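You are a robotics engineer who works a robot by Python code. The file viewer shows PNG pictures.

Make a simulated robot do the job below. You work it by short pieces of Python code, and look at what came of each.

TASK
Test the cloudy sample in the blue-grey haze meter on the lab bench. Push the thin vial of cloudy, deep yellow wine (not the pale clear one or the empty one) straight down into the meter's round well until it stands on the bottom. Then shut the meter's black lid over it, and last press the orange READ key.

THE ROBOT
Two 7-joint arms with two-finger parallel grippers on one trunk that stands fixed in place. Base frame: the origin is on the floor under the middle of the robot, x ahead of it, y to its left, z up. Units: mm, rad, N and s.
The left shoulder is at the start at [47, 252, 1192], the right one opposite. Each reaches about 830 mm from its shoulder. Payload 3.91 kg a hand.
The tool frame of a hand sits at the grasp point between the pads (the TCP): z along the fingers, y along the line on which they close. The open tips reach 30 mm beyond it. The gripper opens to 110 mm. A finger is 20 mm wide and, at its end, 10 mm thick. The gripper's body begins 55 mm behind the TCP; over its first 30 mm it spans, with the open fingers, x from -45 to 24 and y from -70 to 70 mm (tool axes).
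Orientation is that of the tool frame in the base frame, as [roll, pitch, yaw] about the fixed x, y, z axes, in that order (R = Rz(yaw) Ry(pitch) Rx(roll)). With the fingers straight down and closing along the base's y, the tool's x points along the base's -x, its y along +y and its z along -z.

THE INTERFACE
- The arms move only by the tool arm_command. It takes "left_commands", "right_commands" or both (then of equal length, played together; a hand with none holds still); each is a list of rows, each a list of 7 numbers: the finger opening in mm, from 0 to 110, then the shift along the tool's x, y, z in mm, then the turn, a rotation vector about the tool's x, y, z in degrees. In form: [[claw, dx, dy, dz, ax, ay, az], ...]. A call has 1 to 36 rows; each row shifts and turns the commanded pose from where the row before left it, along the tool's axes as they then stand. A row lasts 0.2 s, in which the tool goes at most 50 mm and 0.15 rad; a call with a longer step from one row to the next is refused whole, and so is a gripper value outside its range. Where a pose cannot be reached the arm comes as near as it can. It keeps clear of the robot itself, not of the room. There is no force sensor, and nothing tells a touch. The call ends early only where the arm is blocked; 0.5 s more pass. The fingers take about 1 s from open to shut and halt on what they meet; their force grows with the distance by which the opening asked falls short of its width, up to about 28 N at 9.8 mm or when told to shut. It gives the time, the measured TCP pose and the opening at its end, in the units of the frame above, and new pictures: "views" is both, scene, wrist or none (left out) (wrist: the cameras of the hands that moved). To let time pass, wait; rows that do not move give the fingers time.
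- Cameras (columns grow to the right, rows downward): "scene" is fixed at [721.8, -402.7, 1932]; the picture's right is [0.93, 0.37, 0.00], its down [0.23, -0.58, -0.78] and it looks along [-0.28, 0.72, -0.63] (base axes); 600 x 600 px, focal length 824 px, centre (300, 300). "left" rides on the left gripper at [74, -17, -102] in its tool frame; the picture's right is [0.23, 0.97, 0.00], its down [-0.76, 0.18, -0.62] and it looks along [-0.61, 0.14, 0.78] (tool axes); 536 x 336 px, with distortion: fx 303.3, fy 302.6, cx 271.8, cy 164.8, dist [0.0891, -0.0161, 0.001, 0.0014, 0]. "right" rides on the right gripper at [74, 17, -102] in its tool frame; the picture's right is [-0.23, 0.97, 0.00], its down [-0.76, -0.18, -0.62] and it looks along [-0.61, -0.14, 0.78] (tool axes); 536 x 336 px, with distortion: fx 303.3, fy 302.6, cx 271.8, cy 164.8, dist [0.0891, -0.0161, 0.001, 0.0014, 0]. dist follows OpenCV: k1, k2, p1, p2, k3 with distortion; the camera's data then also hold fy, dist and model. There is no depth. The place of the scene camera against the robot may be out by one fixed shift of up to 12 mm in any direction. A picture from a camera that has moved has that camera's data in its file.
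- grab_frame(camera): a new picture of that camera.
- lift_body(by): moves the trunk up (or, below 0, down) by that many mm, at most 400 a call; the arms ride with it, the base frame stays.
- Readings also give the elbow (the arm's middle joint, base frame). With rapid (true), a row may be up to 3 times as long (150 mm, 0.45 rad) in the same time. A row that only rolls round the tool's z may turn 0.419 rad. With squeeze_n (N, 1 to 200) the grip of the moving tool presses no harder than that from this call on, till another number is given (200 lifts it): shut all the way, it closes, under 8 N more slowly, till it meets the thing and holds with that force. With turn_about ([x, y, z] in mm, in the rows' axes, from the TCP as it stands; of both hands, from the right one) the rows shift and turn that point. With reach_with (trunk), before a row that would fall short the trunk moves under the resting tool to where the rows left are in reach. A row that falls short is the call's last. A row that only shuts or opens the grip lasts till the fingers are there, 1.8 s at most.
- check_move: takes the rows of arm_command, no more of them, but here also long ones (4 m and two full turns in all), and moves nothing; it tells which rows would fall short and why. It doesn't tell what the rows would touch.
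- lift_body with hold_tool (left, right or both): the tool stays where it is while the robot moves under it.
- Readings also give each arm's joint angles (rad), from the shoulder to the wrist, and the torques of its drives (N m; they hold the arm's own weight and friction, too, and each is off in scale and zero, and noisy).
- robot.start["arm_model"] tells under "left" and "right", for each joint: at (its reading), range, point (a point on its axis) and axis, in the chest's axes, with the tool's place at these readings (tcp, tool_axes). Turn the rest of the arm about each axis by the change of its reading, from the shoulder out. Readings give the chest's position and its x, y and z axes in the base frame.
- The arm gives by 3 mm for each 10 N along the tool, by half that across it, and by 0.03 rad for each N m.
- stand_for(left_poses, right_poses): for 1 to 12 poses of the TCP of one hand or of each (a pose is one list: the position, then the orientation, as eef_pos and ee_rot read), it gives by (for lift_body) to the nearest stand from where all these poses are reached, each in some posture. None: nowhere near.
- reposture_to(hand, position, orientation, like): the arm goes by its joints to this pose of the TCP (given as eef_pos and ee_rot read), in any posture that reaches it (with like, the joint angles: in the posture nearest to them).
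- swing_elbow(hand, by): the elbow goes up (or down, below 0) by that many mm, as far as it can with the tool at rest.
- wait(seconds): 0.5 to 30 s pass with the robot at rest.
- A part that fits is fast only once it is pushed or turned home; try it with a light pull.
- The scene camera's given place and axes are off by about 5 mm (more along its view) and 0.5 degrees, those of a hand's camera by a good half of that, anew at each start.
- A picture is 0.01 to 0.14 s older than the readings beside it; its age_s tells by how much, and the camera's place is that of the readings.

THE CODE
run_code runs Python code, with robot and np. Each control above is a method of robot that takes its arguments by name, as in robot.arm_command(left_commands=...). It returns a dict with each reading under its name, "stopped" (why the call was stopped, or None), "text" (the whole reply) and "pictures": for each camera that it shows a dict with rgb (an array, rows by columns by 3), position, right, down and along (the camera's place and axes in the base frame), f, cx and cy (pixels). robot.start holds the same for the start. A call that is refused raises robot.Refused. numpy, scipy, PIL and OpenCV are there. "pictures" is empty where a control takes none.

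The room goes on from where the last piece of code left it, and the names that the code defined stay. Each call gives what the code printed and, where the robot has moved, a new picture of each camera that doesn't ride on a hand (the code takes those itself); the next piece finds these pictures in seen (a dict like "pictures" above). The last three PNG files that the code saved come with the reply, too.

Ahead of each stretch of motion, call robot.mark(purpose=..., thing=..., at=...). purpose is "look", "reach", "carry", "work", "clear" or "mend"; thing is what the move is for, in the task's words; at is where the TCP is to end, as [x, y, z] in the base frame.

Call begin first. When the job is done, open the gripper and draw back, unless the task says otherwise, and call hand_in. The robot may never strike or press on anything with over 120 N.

Request:
begin()

```text
The code runs in /workdir/runs/start0.
clock: 0.0
left_eef_pos: [357.1, 421.6, 1194.1]
left_ee_rot: [3.141, 0.001, -3.142]
left_opening: 109.9
left_joint angles: [0.358, 2.047, 0.293, 1.976, 2.121, -1.625, 0.492]
left_joint torques: [9.0, 13.43, 6.07, -4.53, 0.06, 0.0, -0.03]
left_elbow: [74.7, 544.2, 1352.0]
right_eef_pos: [431.3, 15.4, 1170.0]
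right_ee_rot: [-3.141, 0.001, 3.14]
right_opening: 109.9
right_joint angles: [2.238, 0.168, -1.44, 1.559, -1.267, 1.751, -1.702]
right_joint torques: [13.88, 1.06, 7.45, -0.61, -0.01, 0.19, -0.01]
right_elbow: [364.3, -276.6, 1292.0]
trunk travel left (down, up): [-450.0, 64.0]
chest position: [28.3, -1.1, 1199.6]
chest axes: [[0.936, -0.0004, -0.352], [0.0004, 1.0, 0.0], [0.352, -0.0001, 0.936]]
at 0 s; pictures: scene
```

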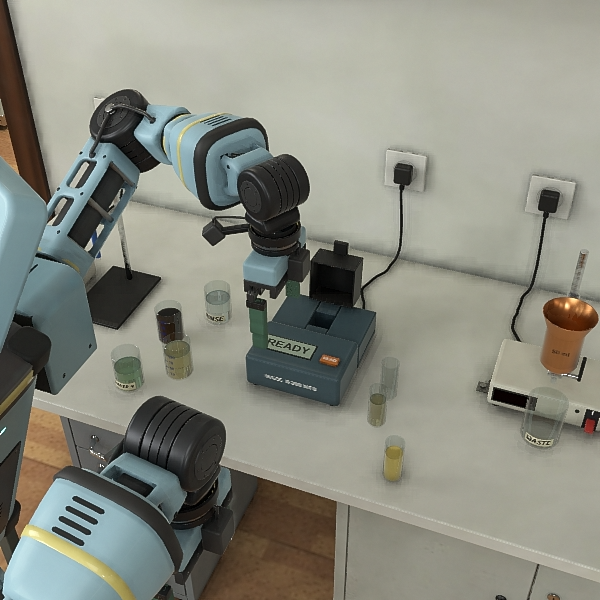

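```python
from PIL import Image
import cv2
print(robot.start.keys())
print(robot.start['text'])
print(robot.start['arm_model'])
S=robot.start['pictures']['scene']
print({k:v for k,v in S.items() if k!='rgb'})
im=Image.fromarray(S['rgb'])
im.crop((230,220,450,500)).resize((880,1120),Image.LANCZOS).save('s.png')
L=robot.grab_frame(camera='left'); R=robot.grab_frame(camera='right')
for n,x in (('left',L),('right',R)):
    p=x['pictures'][n]
    print({k:v for k,v in p.items() if k!='rgb'})
    Image.fromarray(p['rgb']).resize((1072,672),Image.LANCZOS).save(n+'.png')
```

```text
dict_keys(['stopped', 'text', 'clock', 'left_eef_pos', 'left_ee_rot', 'left_opening', 'left_joint angles', 'left_joint torques', 'left_elbow', 'right_eef_pos', 'right_ee_rot', 'right_opening', 'right_joint angles', 'right_joint torques', 'right_elbow', 'trunk travel left (down, up)', 'chest position', 'chest axes', 'pictures', 'arm_model'])
clock: 0.0
left_eef_pos: [357.1, 421.6, 1194.1]
left_ee_rot: [3.141, 0.001, -3.142]
left_opening: 109.9
left_joint angles: [0.358, 2.047, 0.293, 1.976, 2.121, -1.625, 0.492]
left_joint torques: [9.0, 13.43, 6.07, -4.53, 0.06, 0.0, -0.03]
left_elbow: [74.7, 544.2, 1352.0]
right_eef_pos: [431.3, 15.4, 1170.0]
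right_ee_rot: [-3.141, 0.001, 3.14]
right_opening: 109.9
right_joint angles: [2.238, 0.168, -1.44, 1.559, -1.267, 1.751, -1.702]
right_joint torques: [13.88, 1.06, 7.45, -0.61, -0.01, 0.19, -0.01]
right_elbow: [364.3, -276.6, 1292.0]
trunk travel left (down, up): [-450.0, 64.0]
chest position: [28.3, -1.1, 1199.6]
chest axes: [[0.936, -0.0004, -0.352], [0.0004, 1.0, 0.0], [0.352, -0.0001, 0.936]]
{'left': {'at': [0.35727, 2.04745, 0.29322, 1.97571, 2.12075, -1.62403, 0.49236], 'range': [[-1.15192, 2.96706], [-0.40143, 2.56563], [-2.56563, 2.56563], [0.03491, 2.51327], [-2.86234, 2.86234], [-2.00713, 2.00713], [-3.00197, 3.00197]], 'point': [[20.0, 182.0, 0.0], [20.0, 252.0, 0.0], [4.0, 340.7, 42.9], [-9.2, 543.7, 160.3], [75.1, 520.3, 214.3], [243.2, 421.7, 289.4], [262.6, 421.7, 237.9]], 'axis': [[0.0, -1.0, 0.0], [0.9369, 0.0, 0.3497], [0.1604, -0.8886, -0.4298], [0.5682, 0.4392, -0.6958], [-0.805, 0.4719, -0.3596], [-0.4423, -0.8813, -0.1663], [-0.352, 0.0, 0.936]], 'slides': [False, False, False, False, False, False, False], 'tcp': [310.1, 421.7, 111.6], 'tool_axes': [[-0.936, -0.0002, -0.352], [-0.0002, 1.0, -0.0001], [0.352, 0.0, -0.936]]}, 'right': {'at': [2.23681, 0.1672, -1.43937, 1.55806, -1.26641, 1.75022, -1.70239], 'range': [[-1.15192, 2.96706], [-0.40143, 2.56563], [-2.56563, 2.56563], [0.03491, 2.51327], [-2.86234, 2.86234], [-2.00713, 2.00713], [-3.00197, 3.00197]], 'point': [[20.0, -182.0, 0.0], [20.0, -252.0, 0.0], [97.4, -268.6, 60.8], [279.5, -278.1, 208.9], [308.5, -187.6, 248.0], [320.8, 16.2, 292.5], [340.1, 16.2, 241.0]], 'axis': [[0.0, -1.0, 0.0], [0.6179, 0.0, -0.7863], [0.7753, -0.1665, 0.6093], [-0.6297, -0.1293, 0.766], [0.0587, 0.9753, 0.2128], [-0.9277, 0.132, -0.3491], [0.3522, 0.0001, -0.9359]], 'slides': [False, False, False, False, False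, False, False], 'tcp': [387.7, 16.2, 114.7], 'tool_axes': [[-0.9359, 0.0009, -0.3522], [0.0008, 1.0, 0.0004], [0.3522, 0.0001, -0.9359]]}}
{'position': array([ 721.8, -402.7, 1932. ]), 'right': array([0.9306, 0.366 , 0.    ]), 'down': array([ 0.2298, -0.5843, -0.7783]), 'along': array([-0.2849,  0.7243, -0.6279]), 'f': 824.2, 'cx': 300.0, 'cy': 300.0, 'age_s': 0.074}
{'position': array([ 284.6,  403.3, 1297.1]), 'right': array([-2.262e-01,  9.741e-01,  6.000e-04]), 'down': array([0.7616, 0.1763, 0.6237]), 'along': array([ 0.6074,  0.1415, -0.7817]), 'f': 303.3, 'cx': 271.8, 'cy': 164.8, 'fy': 302.6, 'dist': array([ 0.0891, -0.0161,  0.001 ,  0.0014,  0.    ]), 'model': 'radial', 'age_s': 0.037}
{'position': array([ 358.8,   34.6, 1271.7]), 'right': array([2.280e-01, 9.737e-01, 8.000e-04]), 'down': array([ 0.7604, -0.1786,  0.6244]), 'along': array([ 0.6081, -0.1418, -0.7811]), 'f': 303.3, 'cx': 271.8, 'cy': 164.8, 'fy': 302.6, 'dist': array([ 0.0891, -0.0161,  0.001 ,  0.0014,  0.    ]), 'model': 'radial', 'age_s': 0.029}
at 0 s; pictures: s.png, left.png, right.png
```

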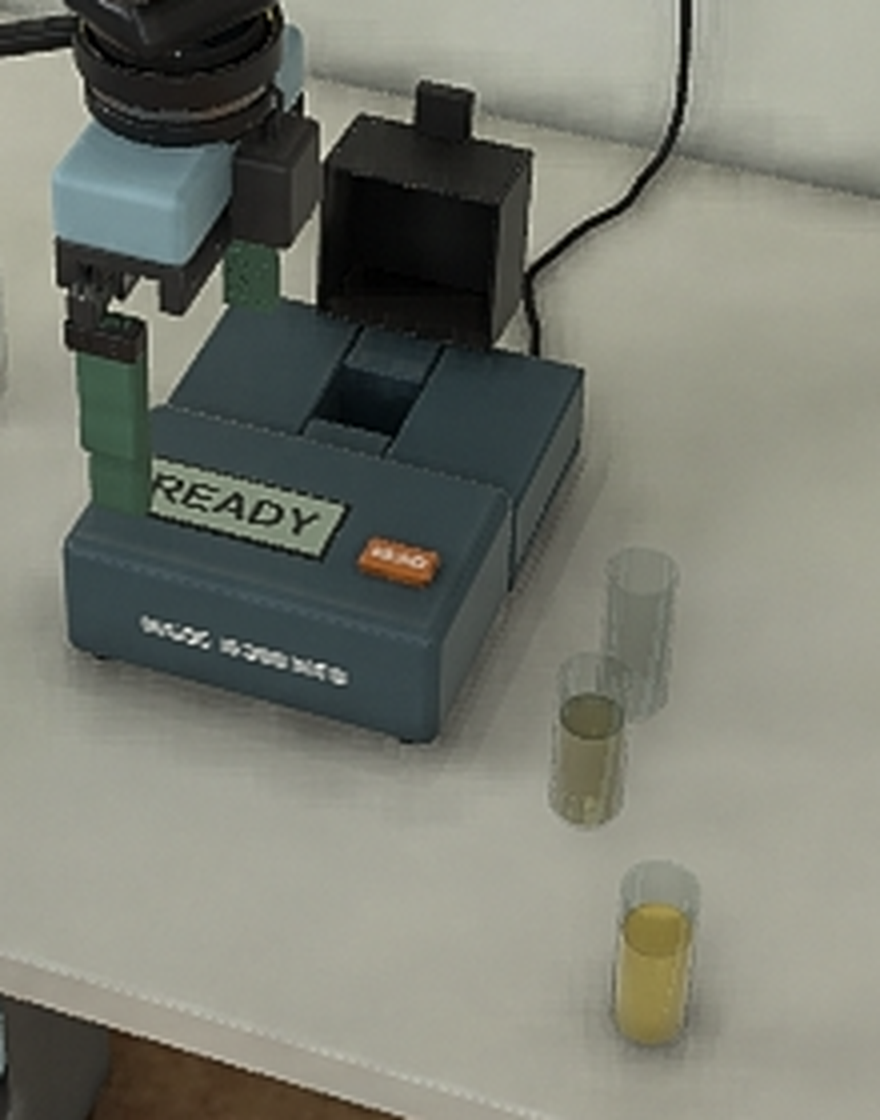

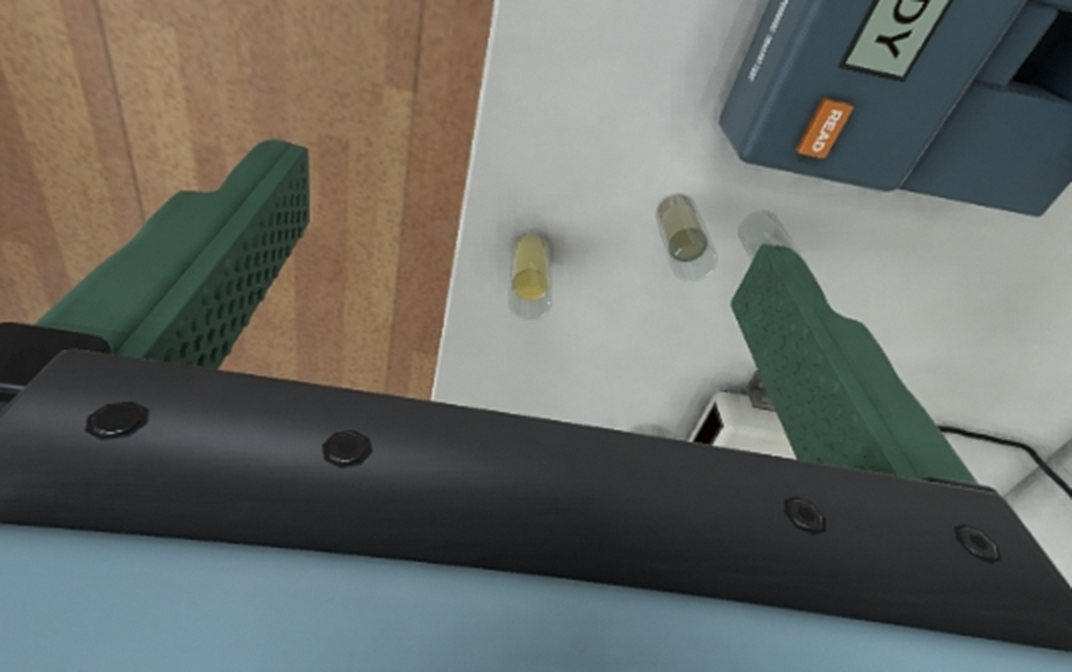

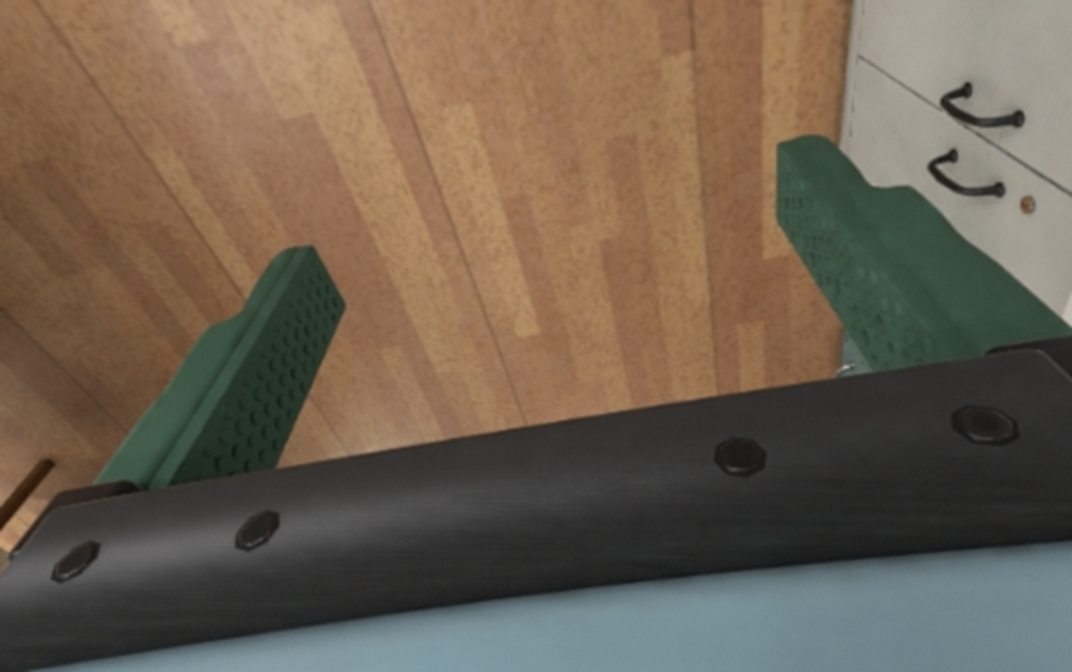

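```python
from scipy.spatial.transform import Rotation as Rot
PL0=L['pictures']['left']
def ray(p,u,v):
    if 'dist' in p:
        K=np.array([[p['f'],0,p['cx']],[0,p['fy'],p['cy']],[0,0,1]])
        xy=cv2.undistortPoints(np.array([[[u,v]]],float),K,np.array(p['dist'],float))[0,0]
    else:
        xy=np.array([(u-p['cx'])/p['f'],(v-p['cy'])/p['f']])
    d=np.array(p['along'])+xy[0]*np.array(p['right'])+xy[1]*np.array(p['down'])
    return np.array(p['position'],float),d/np.linalg.norm(d)
def proj(p,X):
    X=np.atleast_2d(X)-p['position']
    c=np.stack([X@p['right'],X@p['down'],X@p['along']],1)
    if 'dist' in p:
        K=np.array([[p['f'],0,p['cx']],[0,p['fy'],p['cy']],[0,0,1]])
        return cv2.projectPoints(c,np.zeros(3),np.zeros(3),K,np.array(p['dist'],float))[0][:,0]
    return np.stack([p['cx']+p['f']*c[:,0]/c[:,2],p['cy']+p['f']*c[:,1]/c[:,2]],1)
def tri(*obs):
    A=np.zeros((3,3));b=np.zeros(3);rs=[]
    for p,u,v in obs:
        o,d=ray(p,u,v);M=np.eye(3)-np.outer(d,d);A+=M;b+=M@o;rs.append((o,M))
    X=np.linalg.solve(A,b)
    return X.round(1),[round(float(np.linalg.norm(M@(X-o))),1) for o,M in rs]
def onz(p,u,v,z):
    o,d=ray(p,u,v);return (o+d*(z-o[2])/d[2]).round(1)
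from PIL import ImageDraw
def zoom(p,box,s,name,pts=None,gain=1.0,grid=10):
    a=p['rgb'].astype(float)
    if gain!=1.0: a=255*(a/255)**(1/gain)
    im=Image.fromarray(a.clip(0,255).astype(np.uint8)).crop(box).resize(((box[2]-box[0])*s,(box[3]-box[1])*s),Image.BICUBIC)
    d=ImageDraw.Draw(im)
    for u in range((box[0]//grid+1)*grid,box[2],grid):
        x=(u-box[0]+.5)*s; d.line([(x,0),(x,6)],fill='red'); d.text((x-8,7),str(u),fill='red')
    for v in range((box[1]//grid+1)*grid,box[3],grid):
        y=(v-box[1]+.5)*s; d.line([(0,y),(6,y)],fill='red'); d.text((8,y-5),str(v),fill='red')
    if pts is not None:
        for u,v in pts:
            x=(u-box[0]+.5)*s;y=(v-box[1]+.5)*s
            d.ellipse([x-1.5,y-1.5,x+1.5,y+1.5],fill='magenta')
    im.save(name)
zoom(S,(240,230,390,420),6,'a.png',gain=1.5)
zoom(PL0,(340,0,536,150),6,'b.png',gain=1.5)
zoom(PL0,(230,80,400,180),6,'c.png')
```

```text
at 0 s; pictures: a.png, b.png, c.png
```

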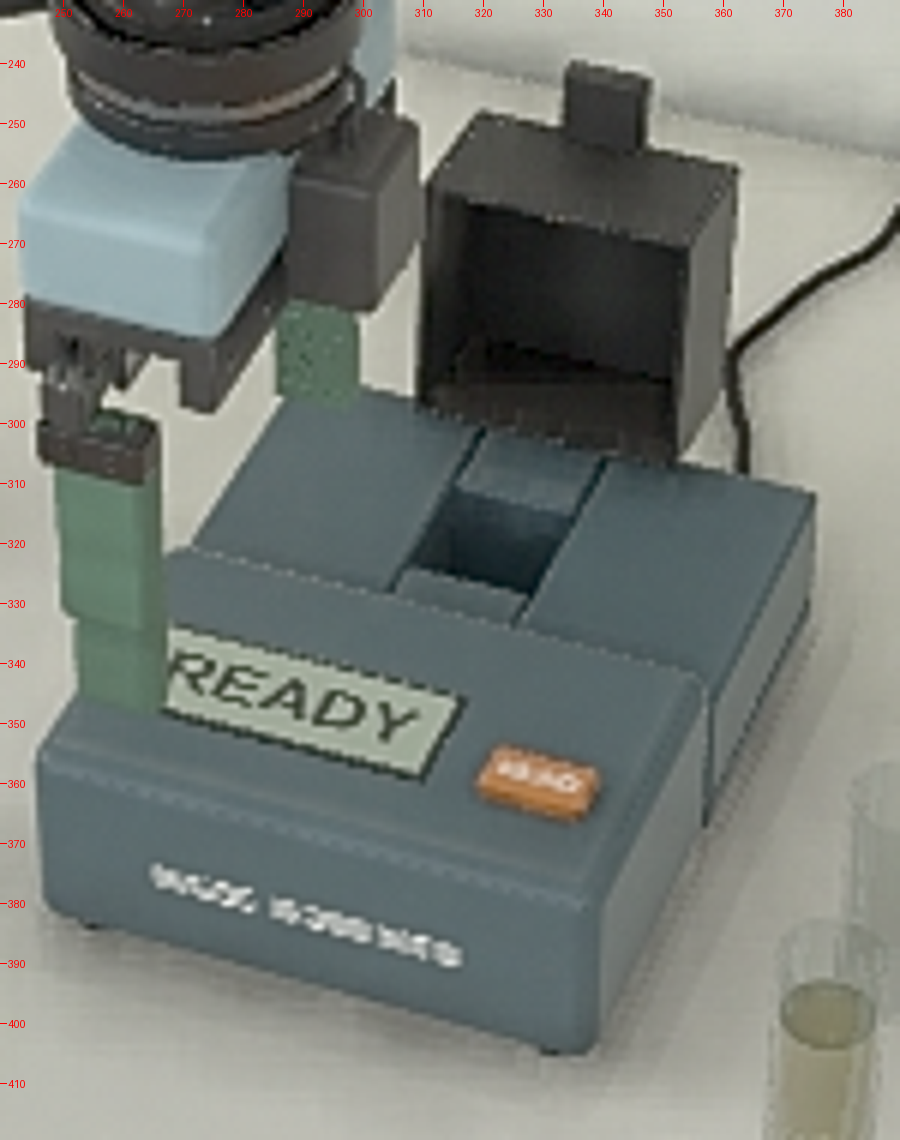

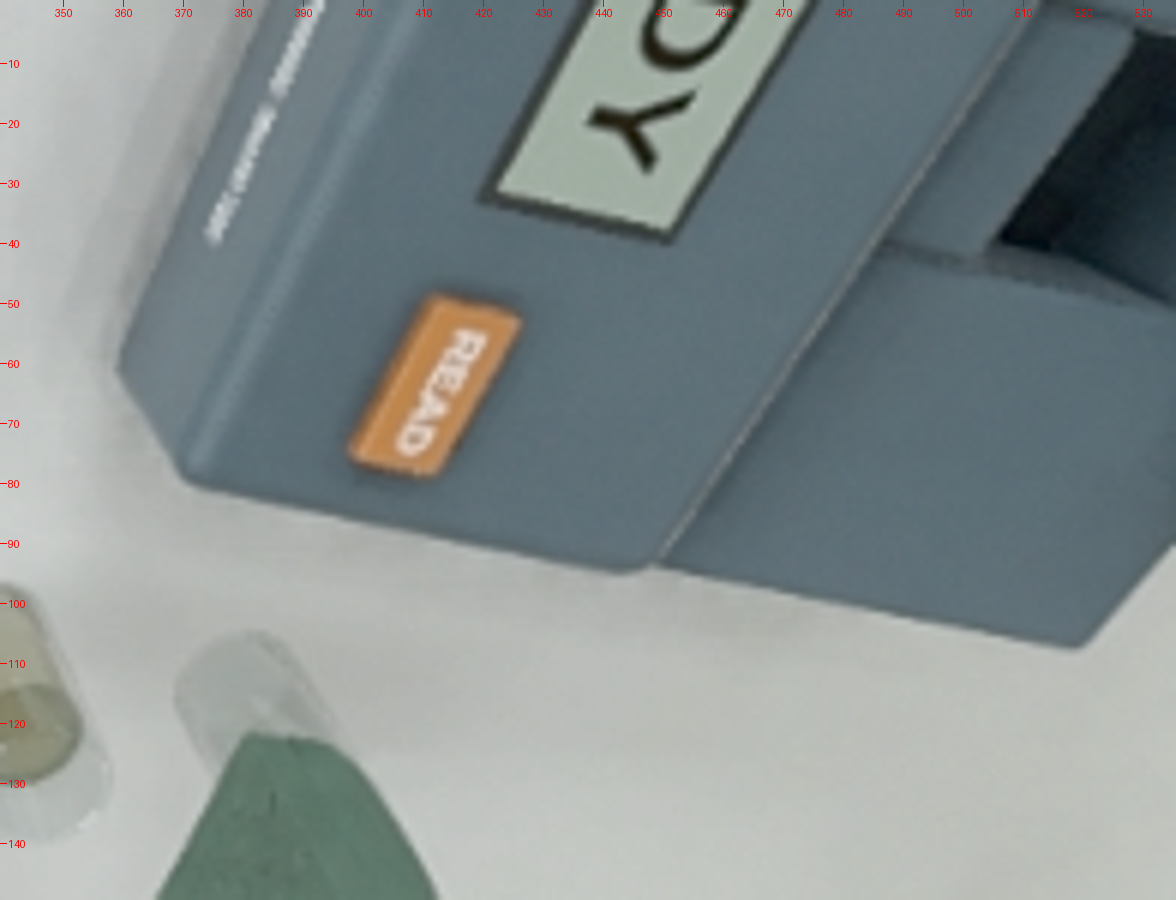

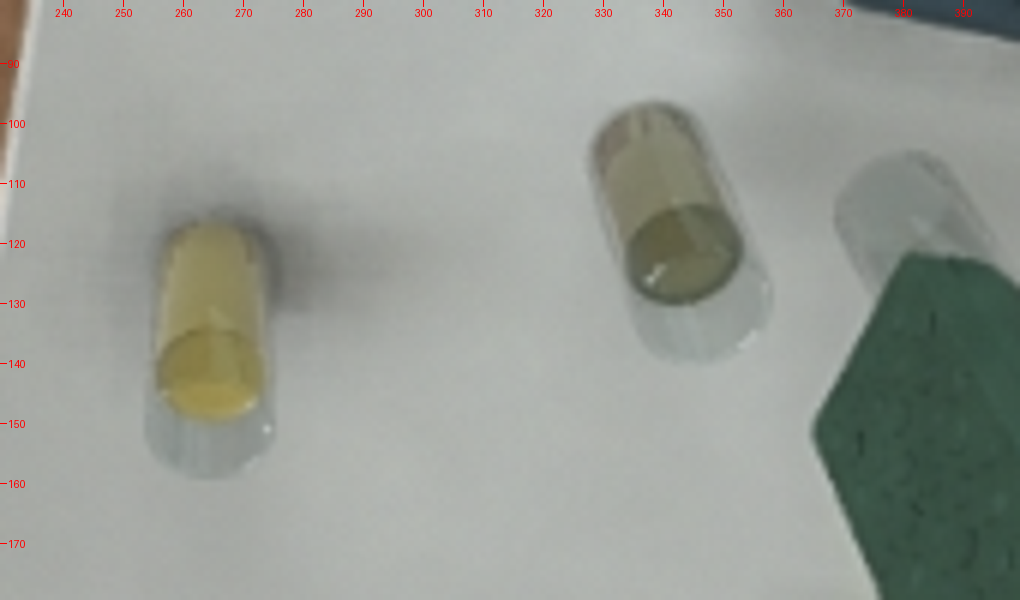

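```python
def a2(x,y): return (240+x/6-.5,230+y/6-.5)
def b2(x,y): return (340+x/6-.5,0+y/6-.5)
def c2(x,y): return (230+x/6-.5,80+y/6-.5)
def s2(x,y): return (230+x/4-.5,220+y/4-.5)
T=lambda s,l: tri((S,*s),(PL0,*l))
print('key',T(a2(540,775),b2(441,390)))
print('disp FR',T(a2(425,781),b2(478,202)))
print('disp BR',T(a2(467,699),b2(672,245)))
print('back right corner',T(a2(816,495),b2(1080,648)))
print('front block BR',T(a2(700,677),b2(640,570)))
print('front block FR',T(a2(590,900),b2(190,480)))
print('well FR',T(a2(530,596),b2(995,243)))
print('well FL',T(a2(410,568),b2(1135,33)))
print('yellow liquid',T(s2(656,930),c2(210,375)))
print('yellow top',T(s2(660,886),c2(210,425)))
print('yellow bottom',T(s2(652,1020),c2(214,265)))
print('pale liquid',T(s2(591,717),c2(685,254)))
print('pale top',T(s2(594,675),c2(702,305)))
print('pale bottom',T(s2(587,803),c2(647,155)))
zoom(S,(355,345,425,495),8,'a.png')
```

```text
key (array([380.4, 596. , 945.6]), [4.9, 4.9])
disp FR (array([348.8, 585.3, 942.5]), [4.4, 4.4])
disp BR (array([348.2, 623.2, 942.5]), [4.1, 4.1])
back right corner (array([411.1, 775.3, 920.2]), [5.3, 5.3])
front block BR (array([408.5, 660.5, 937.8]), [5.5, 5.5])
front block FR (array([409.1, 559.7, 938.8]), [4.4, 4.4])
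well FR (array([340.7, 698.8, 918. ]), [5.4, 5.4])
well FL (array([304.3, 689.5, 926.3]), [4.8, 4.8])
yellow liquid (array([540.2, 454.1, 921.8]), [4.6, 4.6])
yellow top (array([539.2, 454.8, 945.6]), [5.5, 5.5])
yellow bottom (array([541.9, 454.7, 866.5]), [5.0, 5.0])
pale liquid (array([481.5, 557. , 921. ]), [4.7, 4.7])
pale top (array([481. , 556.6, 945.5]), [5.4, 5.4])
pale bottom (array([482.7, 557. , 868.9]), [4.6, 4.6])
at 0 s; pictures: a.png
```

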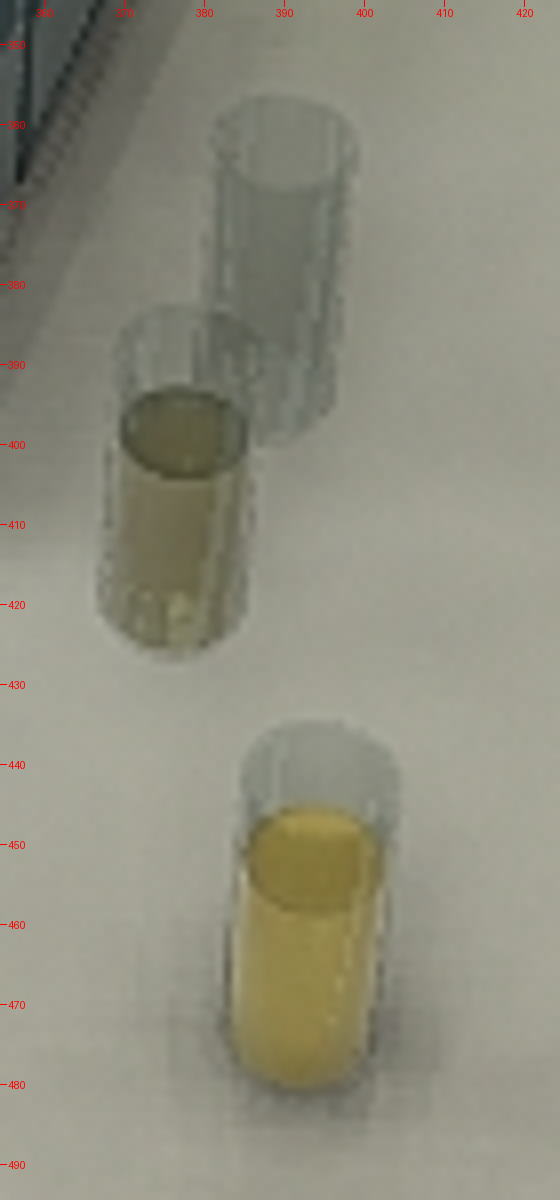

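```python
def pose(r,h='left'):
    return np.array(r[h+'_eef_pos'],float),Rot.from_euler('xyz',r[h+'_ee_rot']).as_matrix()
p0,R0=pose(robot.start)
pts=np.array([[sx*10,sy*w,z] for sx in(-1,1) for sy in(-1,1) for w in (55,65) for z in (30,)])
W=p0+pts@R0.T
print(np.c_[pts,proj(PL0,W).round(1),proj(S,W).round(1)])
zoom(PL0,(80,50,200,190),8,'a.png',pts=proj(PL0,W),gain=1.4)
zoom(PL0,(340,100,460,240),8,'b.png',pts=proj(PL0,W),gain=1.4)
zoom(S,(235,265,315,365),10,'c.png',pts=proj(S,W),gain=1.4)
```

```text
[[-10.  -55.   30.  159.5 110.1 264.9 348.2]
 [-10.  -65.   30.  137.5 105.6 262.1 352.7]
 [-10.   55.   30.  369.9 151.6 294.5 301.6]
 [-10.   65.   30.  387.5 154.9 296.9 297.6]
 [ 10.  -55.   30.  159.2  70.7 251.7 344.6]
 [ 10.  -65.   30.  135.1  65.1 248.8 349.1]
 [ 10.   55.   30.  387.4 119.7 282.  298.5]
 [ 10.   65.   30.  406.4 123.6 284.5 294.6]]
at 0 s; pictures: a.png, b.png, c.png
```

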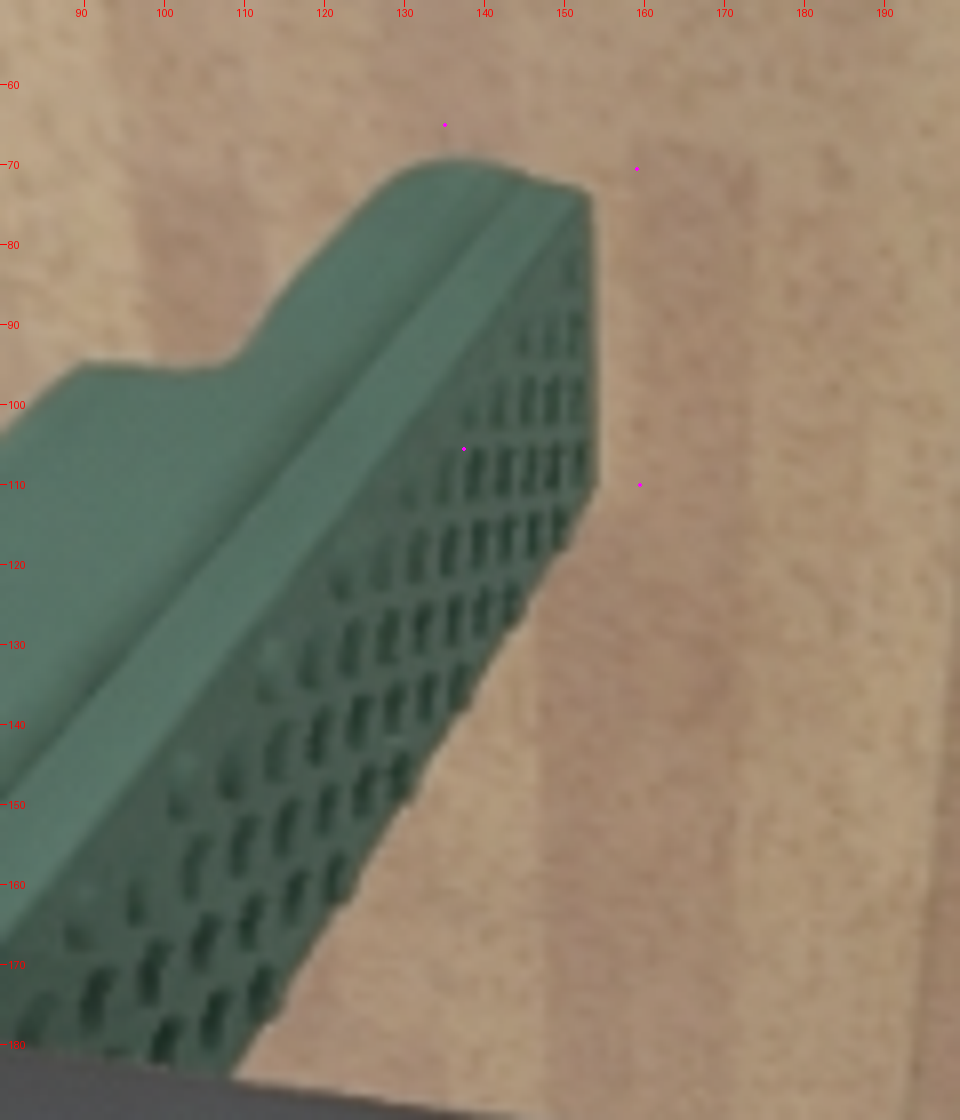

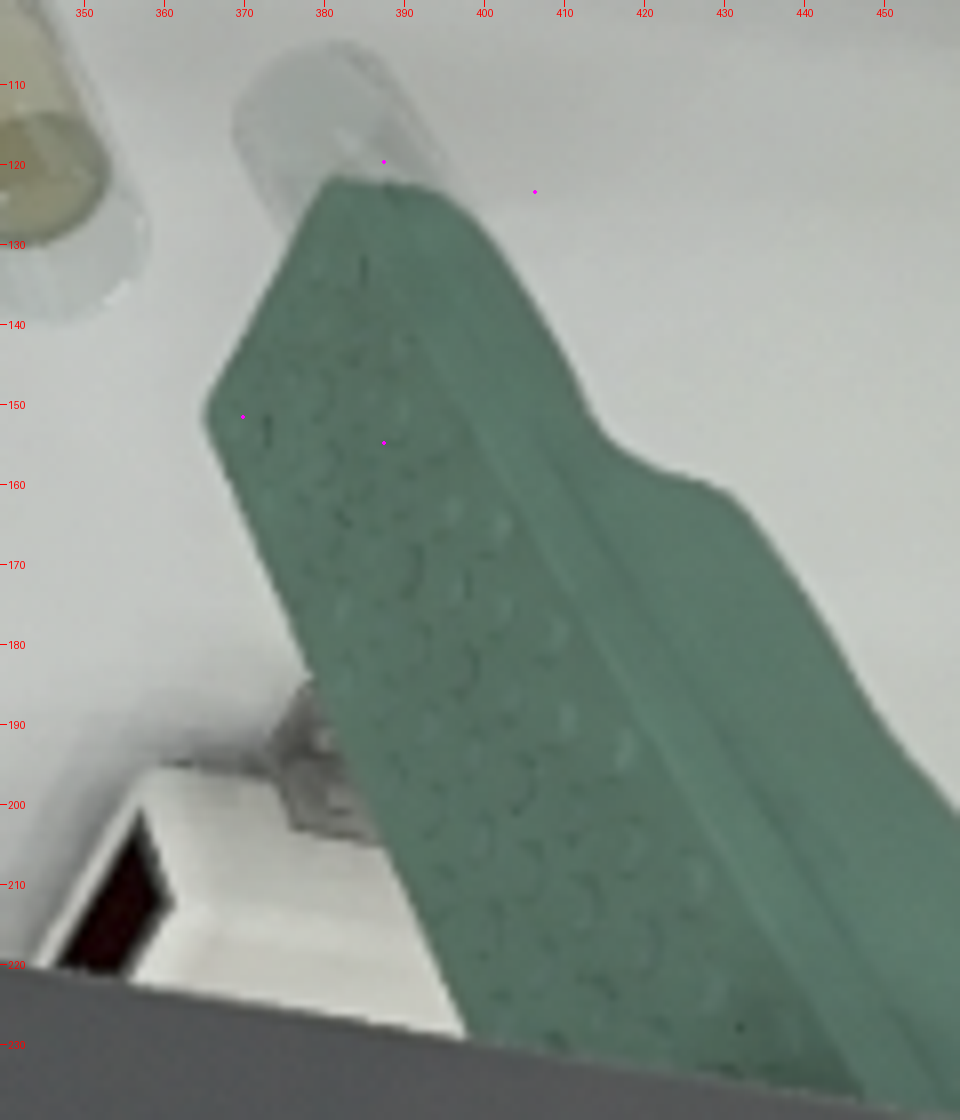

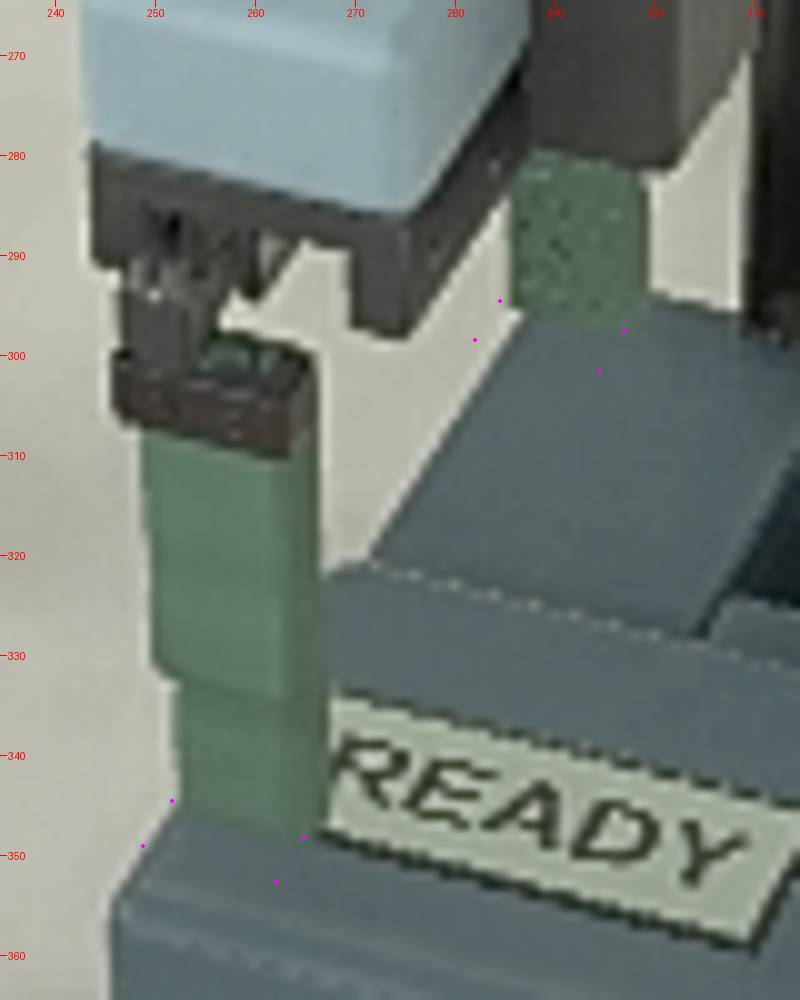

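```python
Sc=dict(S); Sc['position']=S['position']-4.6*S['right']+5.5*S['down']
def corr(p,dt=(2.7,-0.5,0)):
    q=dict(p); q['position']=p['position']+dt[0]*p['right']+dt[1]*p['down']+dt[2]*p['along']; return q
PLc=corr(PL0)
T=lambda s,l: tri((Sc,*s),(PLc,*l))
print('key',T(a2(540,775),b2(441,390)))
print('back right corner',T(a2(816,495),b2(1080,648)))
print('well FR',T(a2(530,596),b2(995,243)))
print('well FL',T(a2(410,568),b2(1135,33)))
print('yellow liquid',T(s2(656,930),c2(210,375)))
print('yellow top',T(s2(660,886),c2(210,425)))
print('yellow bottom',T(s2(652,1020),c2(214,265)))

from scipy.spatial.transform import Slerp
from scipy.interpolate import CubicSpline, PchipInterpolator
def Rdown(yaw_deg,tilt_deg=0):
    # fingers down; yaw 0: tool x = -x base; yaw 90: tool x = -y base. tilt about tool y
    return Rot.from_euler('z',yaw_deg,degrees=True).as_matrix()@np.diag([-1.,1,-1])@Rot.from_euler('y',tilt_deg,degrees=True).as_matrix()
def rows_from(p,R,poses,claws):
    rows=[]
    for (q,Q),c in zip(poses,claws):
        d=R.T@(q-p); w=Rot.from_matrix(R.T@Q).as_rotvec(degrees=True)
        rows.append([float(c),*map(float,d),*map(float,w)]); p,R=q,Q
    return rows
def ease(n):
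    t=np.arange(1,n+1)/n
    return 0.5-0.5*np.cos(np.pi*t)
def line(p,R,q,Q,n,c0,c1):
    s=ease(n); sl=Slerp([0,1],Rot.from_matrix([R,Q]))
    return [(p+(q-p)*k,sl(min(k,1)).as_matrix()) for k in s],[c0+(c1-c0)*k for k in s]
def stats(rows):
    r=np.array(rows);print(len(r),'rows; max step',np.linalg.norm(r[:,1:4],axis=1).max().round(1),'max turn',np.radians(np.linalg.norm(r[:,4:],axis=1)).max().round(3))
RG=Rdown(90); print(RG.round(2))
ps,cs=line(p0,R0,np.array([540,455,1030.]),RG,17,110,64)
rows=rows_from(p0,R0,ps,cs);stats(rows)
more=[(np.array(x,float),RG) for x in ([540,455,950],[540,455,1080],[322,712,1080],[322,712,960],[322,780,1050],[380,598,975])]
print(robot.check_move(left_commands=rows+rows_from(*ps[-1],more,[64]*6))['text'])
```

```text
key (array([378.3, 597.8, 939.4]), [0.8, 0.8])
back right corner (array([408.8, 773.8, 918.3]), [1.2, 1.2])
well FR (array([338.3, 700.4, 912.7]), [1.3, 1.3])
well FL (array([301.4, 692.3, 919.8]), [0.7, 0.7])
yellow liquid (array([539. , 454.3, 916.6]), [0.6, 0.6])
yellow top (array([537.9, 455. , 940.6]), [1.5, 1.5])
yellow bottom (array([540.8, 455.1, 860.6]), [1.1, 1.1])
[[-0. -1.  0.]
 [-1.  0.  0.]
 [ 0.  0. -1.]]
17 rows; max step 22.9 max turn 0.145
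every row is in reach
at 0 s; pictures: scene
```

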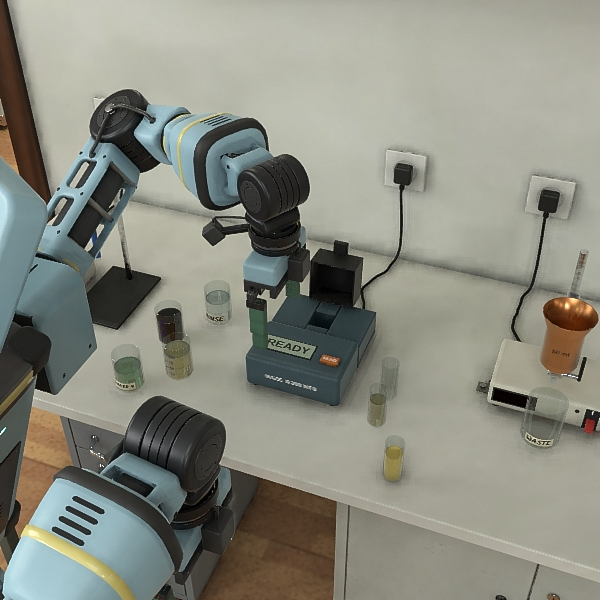

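```python
cmd=[np.array([539.,455,1010]),RG]
ps,cs=line(p0,R0,cmd[0],RG,17,110,64)
rows=rows_from(p0,R0,ps,cs)
robot.mark(purpose='reach',thing='vial of cloudy deep yellow wine',at=[539,455,1010])
r=robot.arm_command(left_commands=rows,views='wrist')
print(r['text'])
PL1=r['pictures']['left']; r1=r
Image.fromarray(PL1['rgb']).resize((1072,672),Image.LANCZOS).save('left.png')
```

```text
clock: 3.9
left_eef_pos: [539.0, 456.5, 1007.9]
left_ee_rot: [3.138, 0.0, -1.57]
left_opening: 64.2
left_joint angles: [-0.574, 2.346, 0.45, 1.37, 2.183, -1.119, 1.745]
left_joint torques: [18.79, 7.94, 5.1, -5.87, 0.14, 0.05, 0.0]
left_elbow: [255.2, 481.8, 1315.9]
right_eef_pos: [431.1, 15.5, 1169.5]
right_ee_rot: [-3.141, 0.001, -3.141]
right_opening: 109.9
right_joint angles: [2.227, 0.168, -1.445, 1.559, -1.269, 1.745, -1.705]
right_joint torques: [14.16, 0.82, 7.75, -0.77, 0.0, 0.27, 0.04]
right_elbow: [363.1, -276.6, 1296.6]
left joints allow a turn about the tool's z of: [4.887, -1.396]
trunk travel left (down, up): [-450.0, 64.0]
chest position: [26.7, -0.2, 1201.2]
chest axes: [[0.9381, 0.0, -0.3464], [0.0, 1.0, -0.0001], [0.3464, 0.0001, 0.9381]]
at 4 s; pictures: scene, left.png
```

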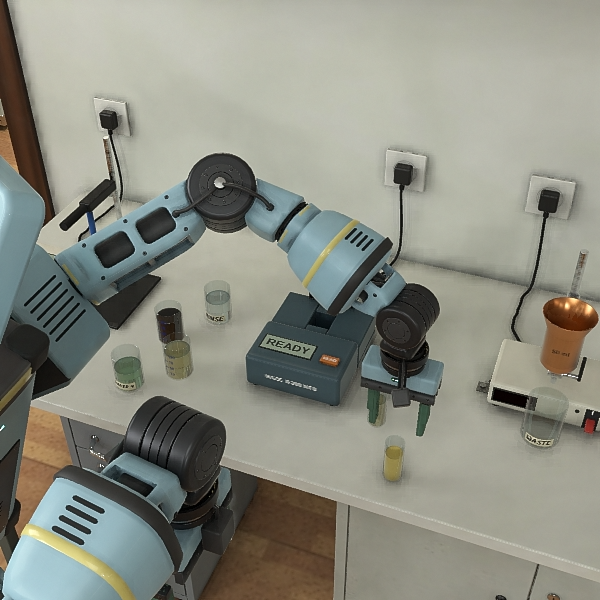

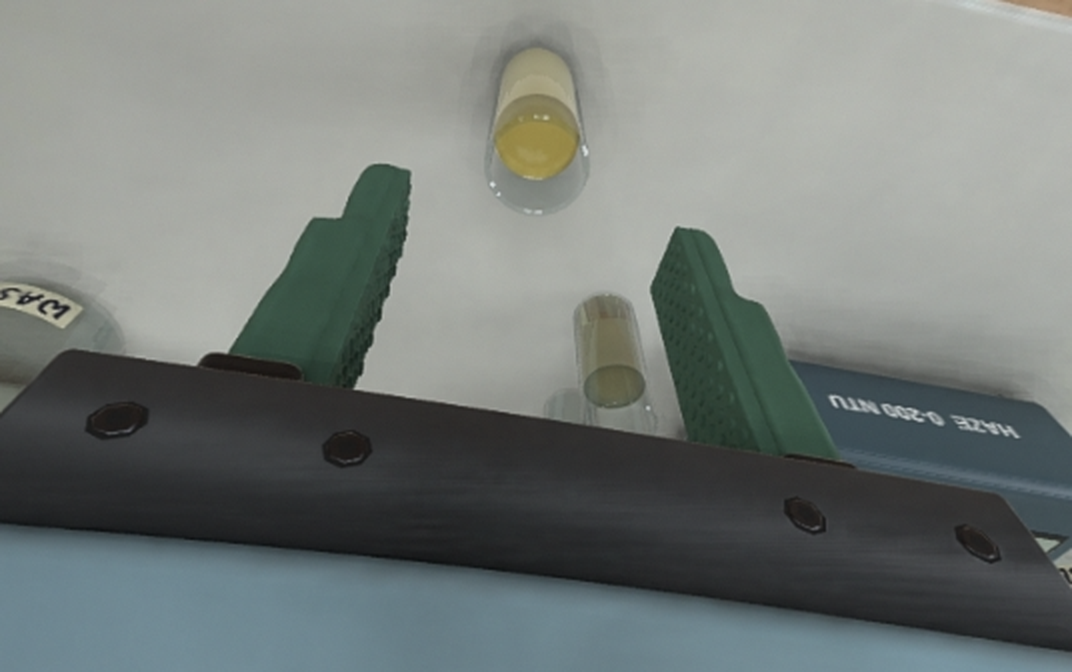

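```python
S1=seen['scene']
def circ(c,rad,n=24):
    a=np.linspace(0,2*np.pi,n,endpoint=False);return np.array(c,float)+rad*np.c_[np.cos(a),np.sin(a),0*a]
P1c=corr(PL1)
M=np.r_[circ([539,455,940],15.5),circ([539,455,861],15.5)]
zoom(PL1,(225,10,315,120),10,'a.png',pts=proj(P1c,M))
p1,R1=pose(r1)
pts=np.array([[sx*10,sy*w,z] for sx in(-1,1) for sy in(-1,1) for w in (32,42) for z in (30,)])
W=p1+pts@R1.T
zoom(S1,(355,390,445,490),10,'b.png',pts=proj(Sc,np.r_[M,W]))
zoom(PL1,(160,60,380,180),5,'c.png',pts=proj(P1c,W))
```

```text
at 4 s; pictures: a.png, b.png, c.png
```

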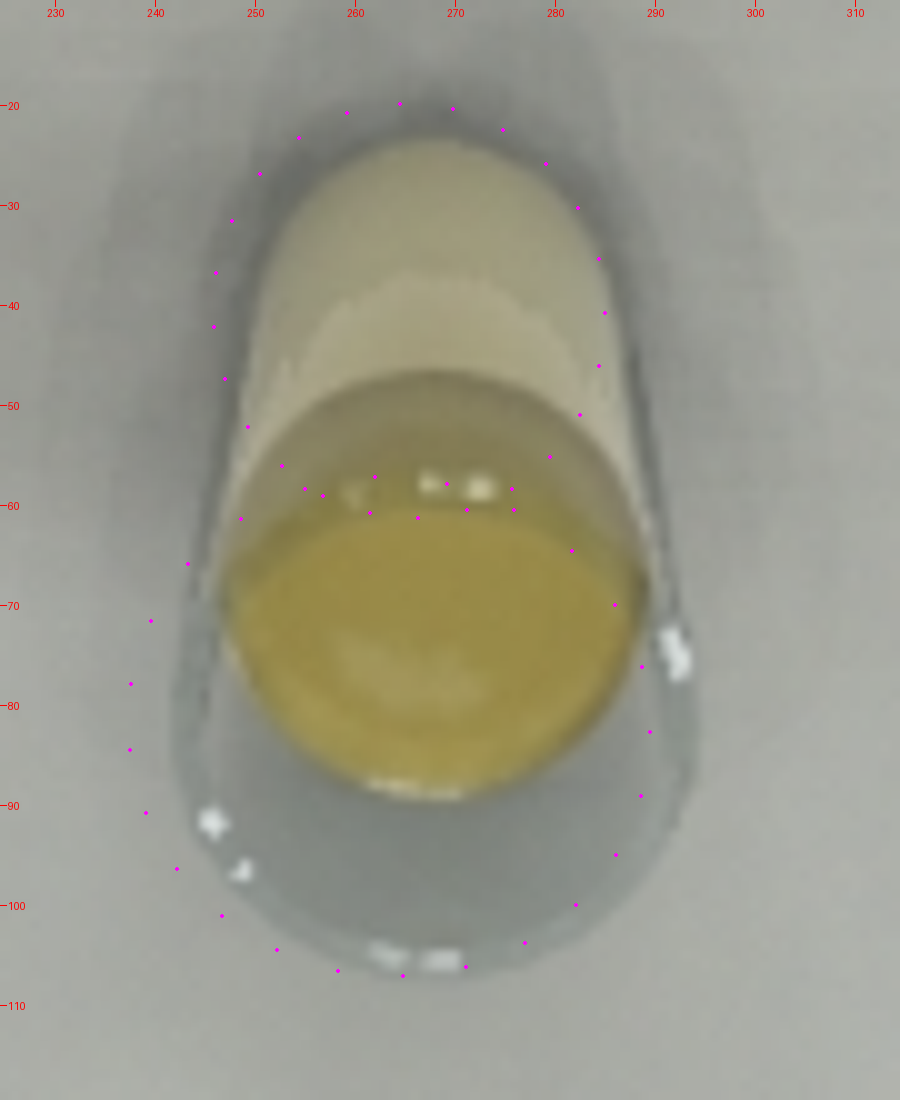

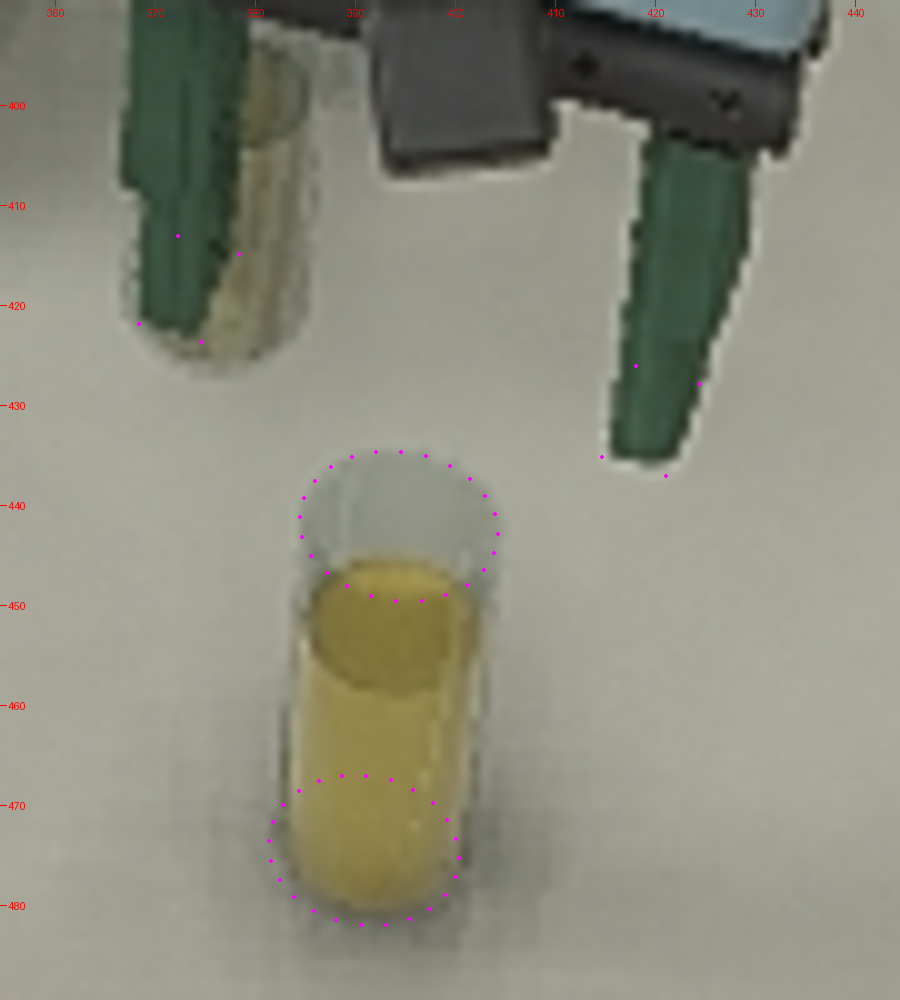

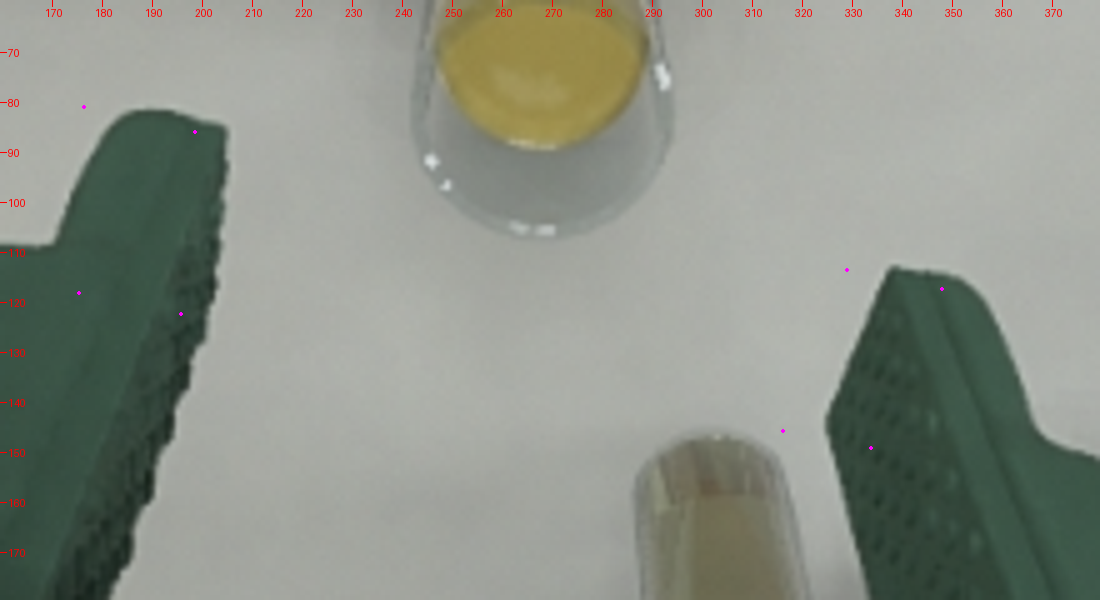

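```python
for P,rr in ((PL0,L),(PL0,robot.start),(PL1,r1)):
    p,R=pose(rr)
    print((R.T@(P['position']-p)).round(2),(R.T@P['right']).round(4),(R.T@P['down']).round(4),(R.T@P['along']).round(4))
g=robot.grab_frame(camera='left'); print(g['text'])
P=g['pictures']['left'];print(P['position'],PL1['position'])
pts=np.array([[sx*10,sy*w,z] for sx in(-1,1) for sy in(-1,1) for w in (32,) for z in (30,)])
print(np.c_[pts,proj(PL1,p1+pts@R1.T).round(1)])
zoom(P,(160,60,380,180),5,'c.png',pts=proj(P,p1+pts@R1.T))
```

```text
Traceback (most recent call last):
  File "code8", line 3, in <module>
    p,R=pose(rr)
        ~~~~^^^^
  File "code4", line 3, in pose
    return np.array(r[h+'_eef_pos'],float),Rot.from_euler('xyz',r[h+'_ee_rot']).as_matrix()
                    ~^^^^^^^^^^^^^^
KeyError: 'left_eef_pos'
at 4 s; pictures: none, as the robot has not moved
```

```python
for P,rr in ((PL0,robot.start),(PL1,r1)):
    p,R=pose(rr)
    print((R.T@(P['position']-p)).round(2),(R.T@P['right']).round(4),(R.T@P['down']).round(4),(R.T@P['along']).round(4))
g=robot.grab_frame(camera='left'); print(g['text'])
P=g['pictures']['left'];print(P['position'],PL1['position'])
pts=np.array([[sx*10,sy*w,z] for sx in(-1,1) for sy in(-1,1) for w in (32,) for z in (30,)])
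print(np.c_[pts,proj(PL1,p1+pts@R1.T).round(1)])
zoom(P,(160,60,380,180),5,'c.png',pts=proj(P,p1+pts@R1.T))
```

```text
[  72.39  -18.27 -103.08] [ 2.266e-01  9.740e-01 -2.000e-04] [-0.7622  0.177  -0.6228] [-0.6066  0.1413  0.7824]
[  75.41  -14.56 -104.45] [0.2247 0.9744 0.0022] [-0.7605  0.1768 -0.6248] [-0.6092  0.1388  0.7808]
taken
[ 554.   381.1 1112.3] [ 554.   381.1 1112.3]
[[-10.  -32.   30.  201.  121.3]
 [-10.   32.   30.  321.1 144.7]
 [ 10.  -32.   30.  204.4  84.8]
 [ 10.   32.   30.  334.3 112.4]]
at 4 s; pictures: c.png
```

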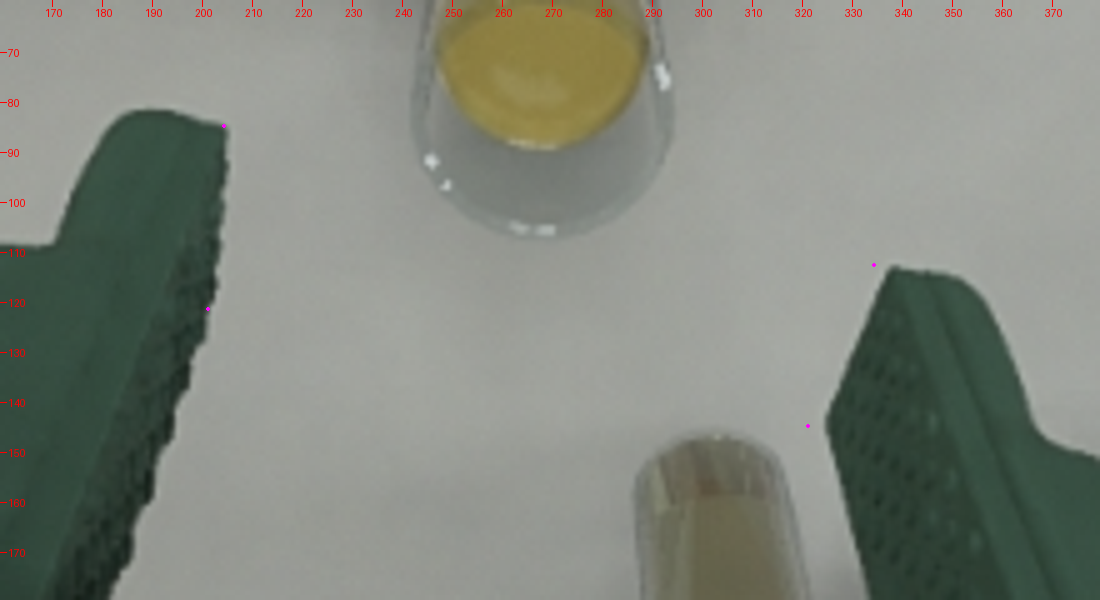

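```python
from scipy.optimize import least_squares
al=np.array([-0.608,0.140,0.7816]);al/=np.linalg.norm(al)
ri=np.array([0.2256,0.9742,0.0005]);ri-=al*(ri@al);ri/=np.linalg.norm(ri);dn=np.cross(al,ri)
def camtool(x=np.zeros(6)):
    Q=Rot.from_rotvec(x[3:]).as_matrix()
    c={k:PL0[k] for k in('f','fy','cx','cy','dist')}
    c.update(position=np.array([74,-17,-102.])+x[:3],right=Q@ri,down=Q@dn,along=Q@al);return c
FP=np.array([[10,-55,30],[-10,-55,30],[10,55,30],[-10,55,30],[10,-32.1,30],[10,32.1,30],[-10,32.1,30]],float)
FO=np.array([[153.5,73],[154.3,111],[381,121],[364.7,151],[205,84.7],[338,112.5],[324.5,144.5]])
print((proj(camtool(),FP)-FO).round(1))
def fres(x): return np.r_[(proj(camtool(x),FP)-FO).ravel()/1.0,x[:3]/2.0,x[3:]/0.004]
xs=least_squares(fres,np.zeros(6)).x;print(xs.round(4));print((proj(camtool(xs),FP)-FO).round(1))
CT=camtool(xs)
def cam_at(p,R,rgb=None,C=None):
    C=C or CT
    c=dict(C);c.update(position=p+R@C['position'],right=R@C['right'],down=R@C['down'],along=R@C['along'],rgb=rgb);return c
def est(r):
    # average of TCP reading and camera-derived TCP
    p,R=pose(r);P=r['pictures']['left']
    Rc=np.c_[P['right'],P['down'],P['along']]@np.c_[ri,dn,al].T
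    Rm=Rot.from_matrix([R,Rc]).mean().as_matrix()
    pc=P['position']-Rm@np.array([74,-17,-102.])
    return (p+pc)/2,Rm
e1=est(r1);print(e1[0],Rot.from_matrix(RG.T@e1[1]).as_rotvec())
C1=cam_at(*e1,PL1['rgb'])
st=dict(robot.start);st['pictures']={'left':PL0};e0=est(st);C0=cam_at(*e0,PL0['rgb']);print(e0[0])
print('top',tri((C1,268,83),(C0,*c2(210,425)),(Sc,394.4,441.8)), onz(C1,268,83,940))
print('liq',tri((C1,268,67.8),(C0,*c2(210,375)),(Sc,393.7,451.8)))
print('pale liq',tri((C1,307,192.5),(C0,*c2(685,254)),(Sc,*s2(591,717))))
```

```text
[[2.5 1. ]
 [2.3 2.2]
 [3.7 1.7]
 [2.8 3.3]
 [3.4 1. ]
 [2.6 1.3]
 [2.1 2. ]]
[ 1.2560e-01  1.2173e+00 -1.0268e+00 -1.8000e-03 -9.0000e-04  1.3000e-03]
[[-0.1 -0.5]
 [ 0.   0.6]
 [ 0.5 -0.2]
 [-0.1  1.3]
 [ 0.7 -0.6]
 [-0.5 -0.6]
 [-0.6  0.2]]
[ 537.82639885  455.83303604 1009.1532348 ] [-0.00305385 -0.00072973 -0.00048455]
[ 357.8593576   421.00627716 1194.61620286]
top (array([538.7, 454.3, 941. ]), [0.8, 1.1, 0.4]) [538.6 455.6 940. ]
liq (array([539.3, 454. , 918.4]), [0.9, 0.8, 0.5])
pale liq (array([480.5, 557.1, 917.4]), [0.4, 0.4, 0.1])
at 4 s; pictures: none, as the robot has not moved
```

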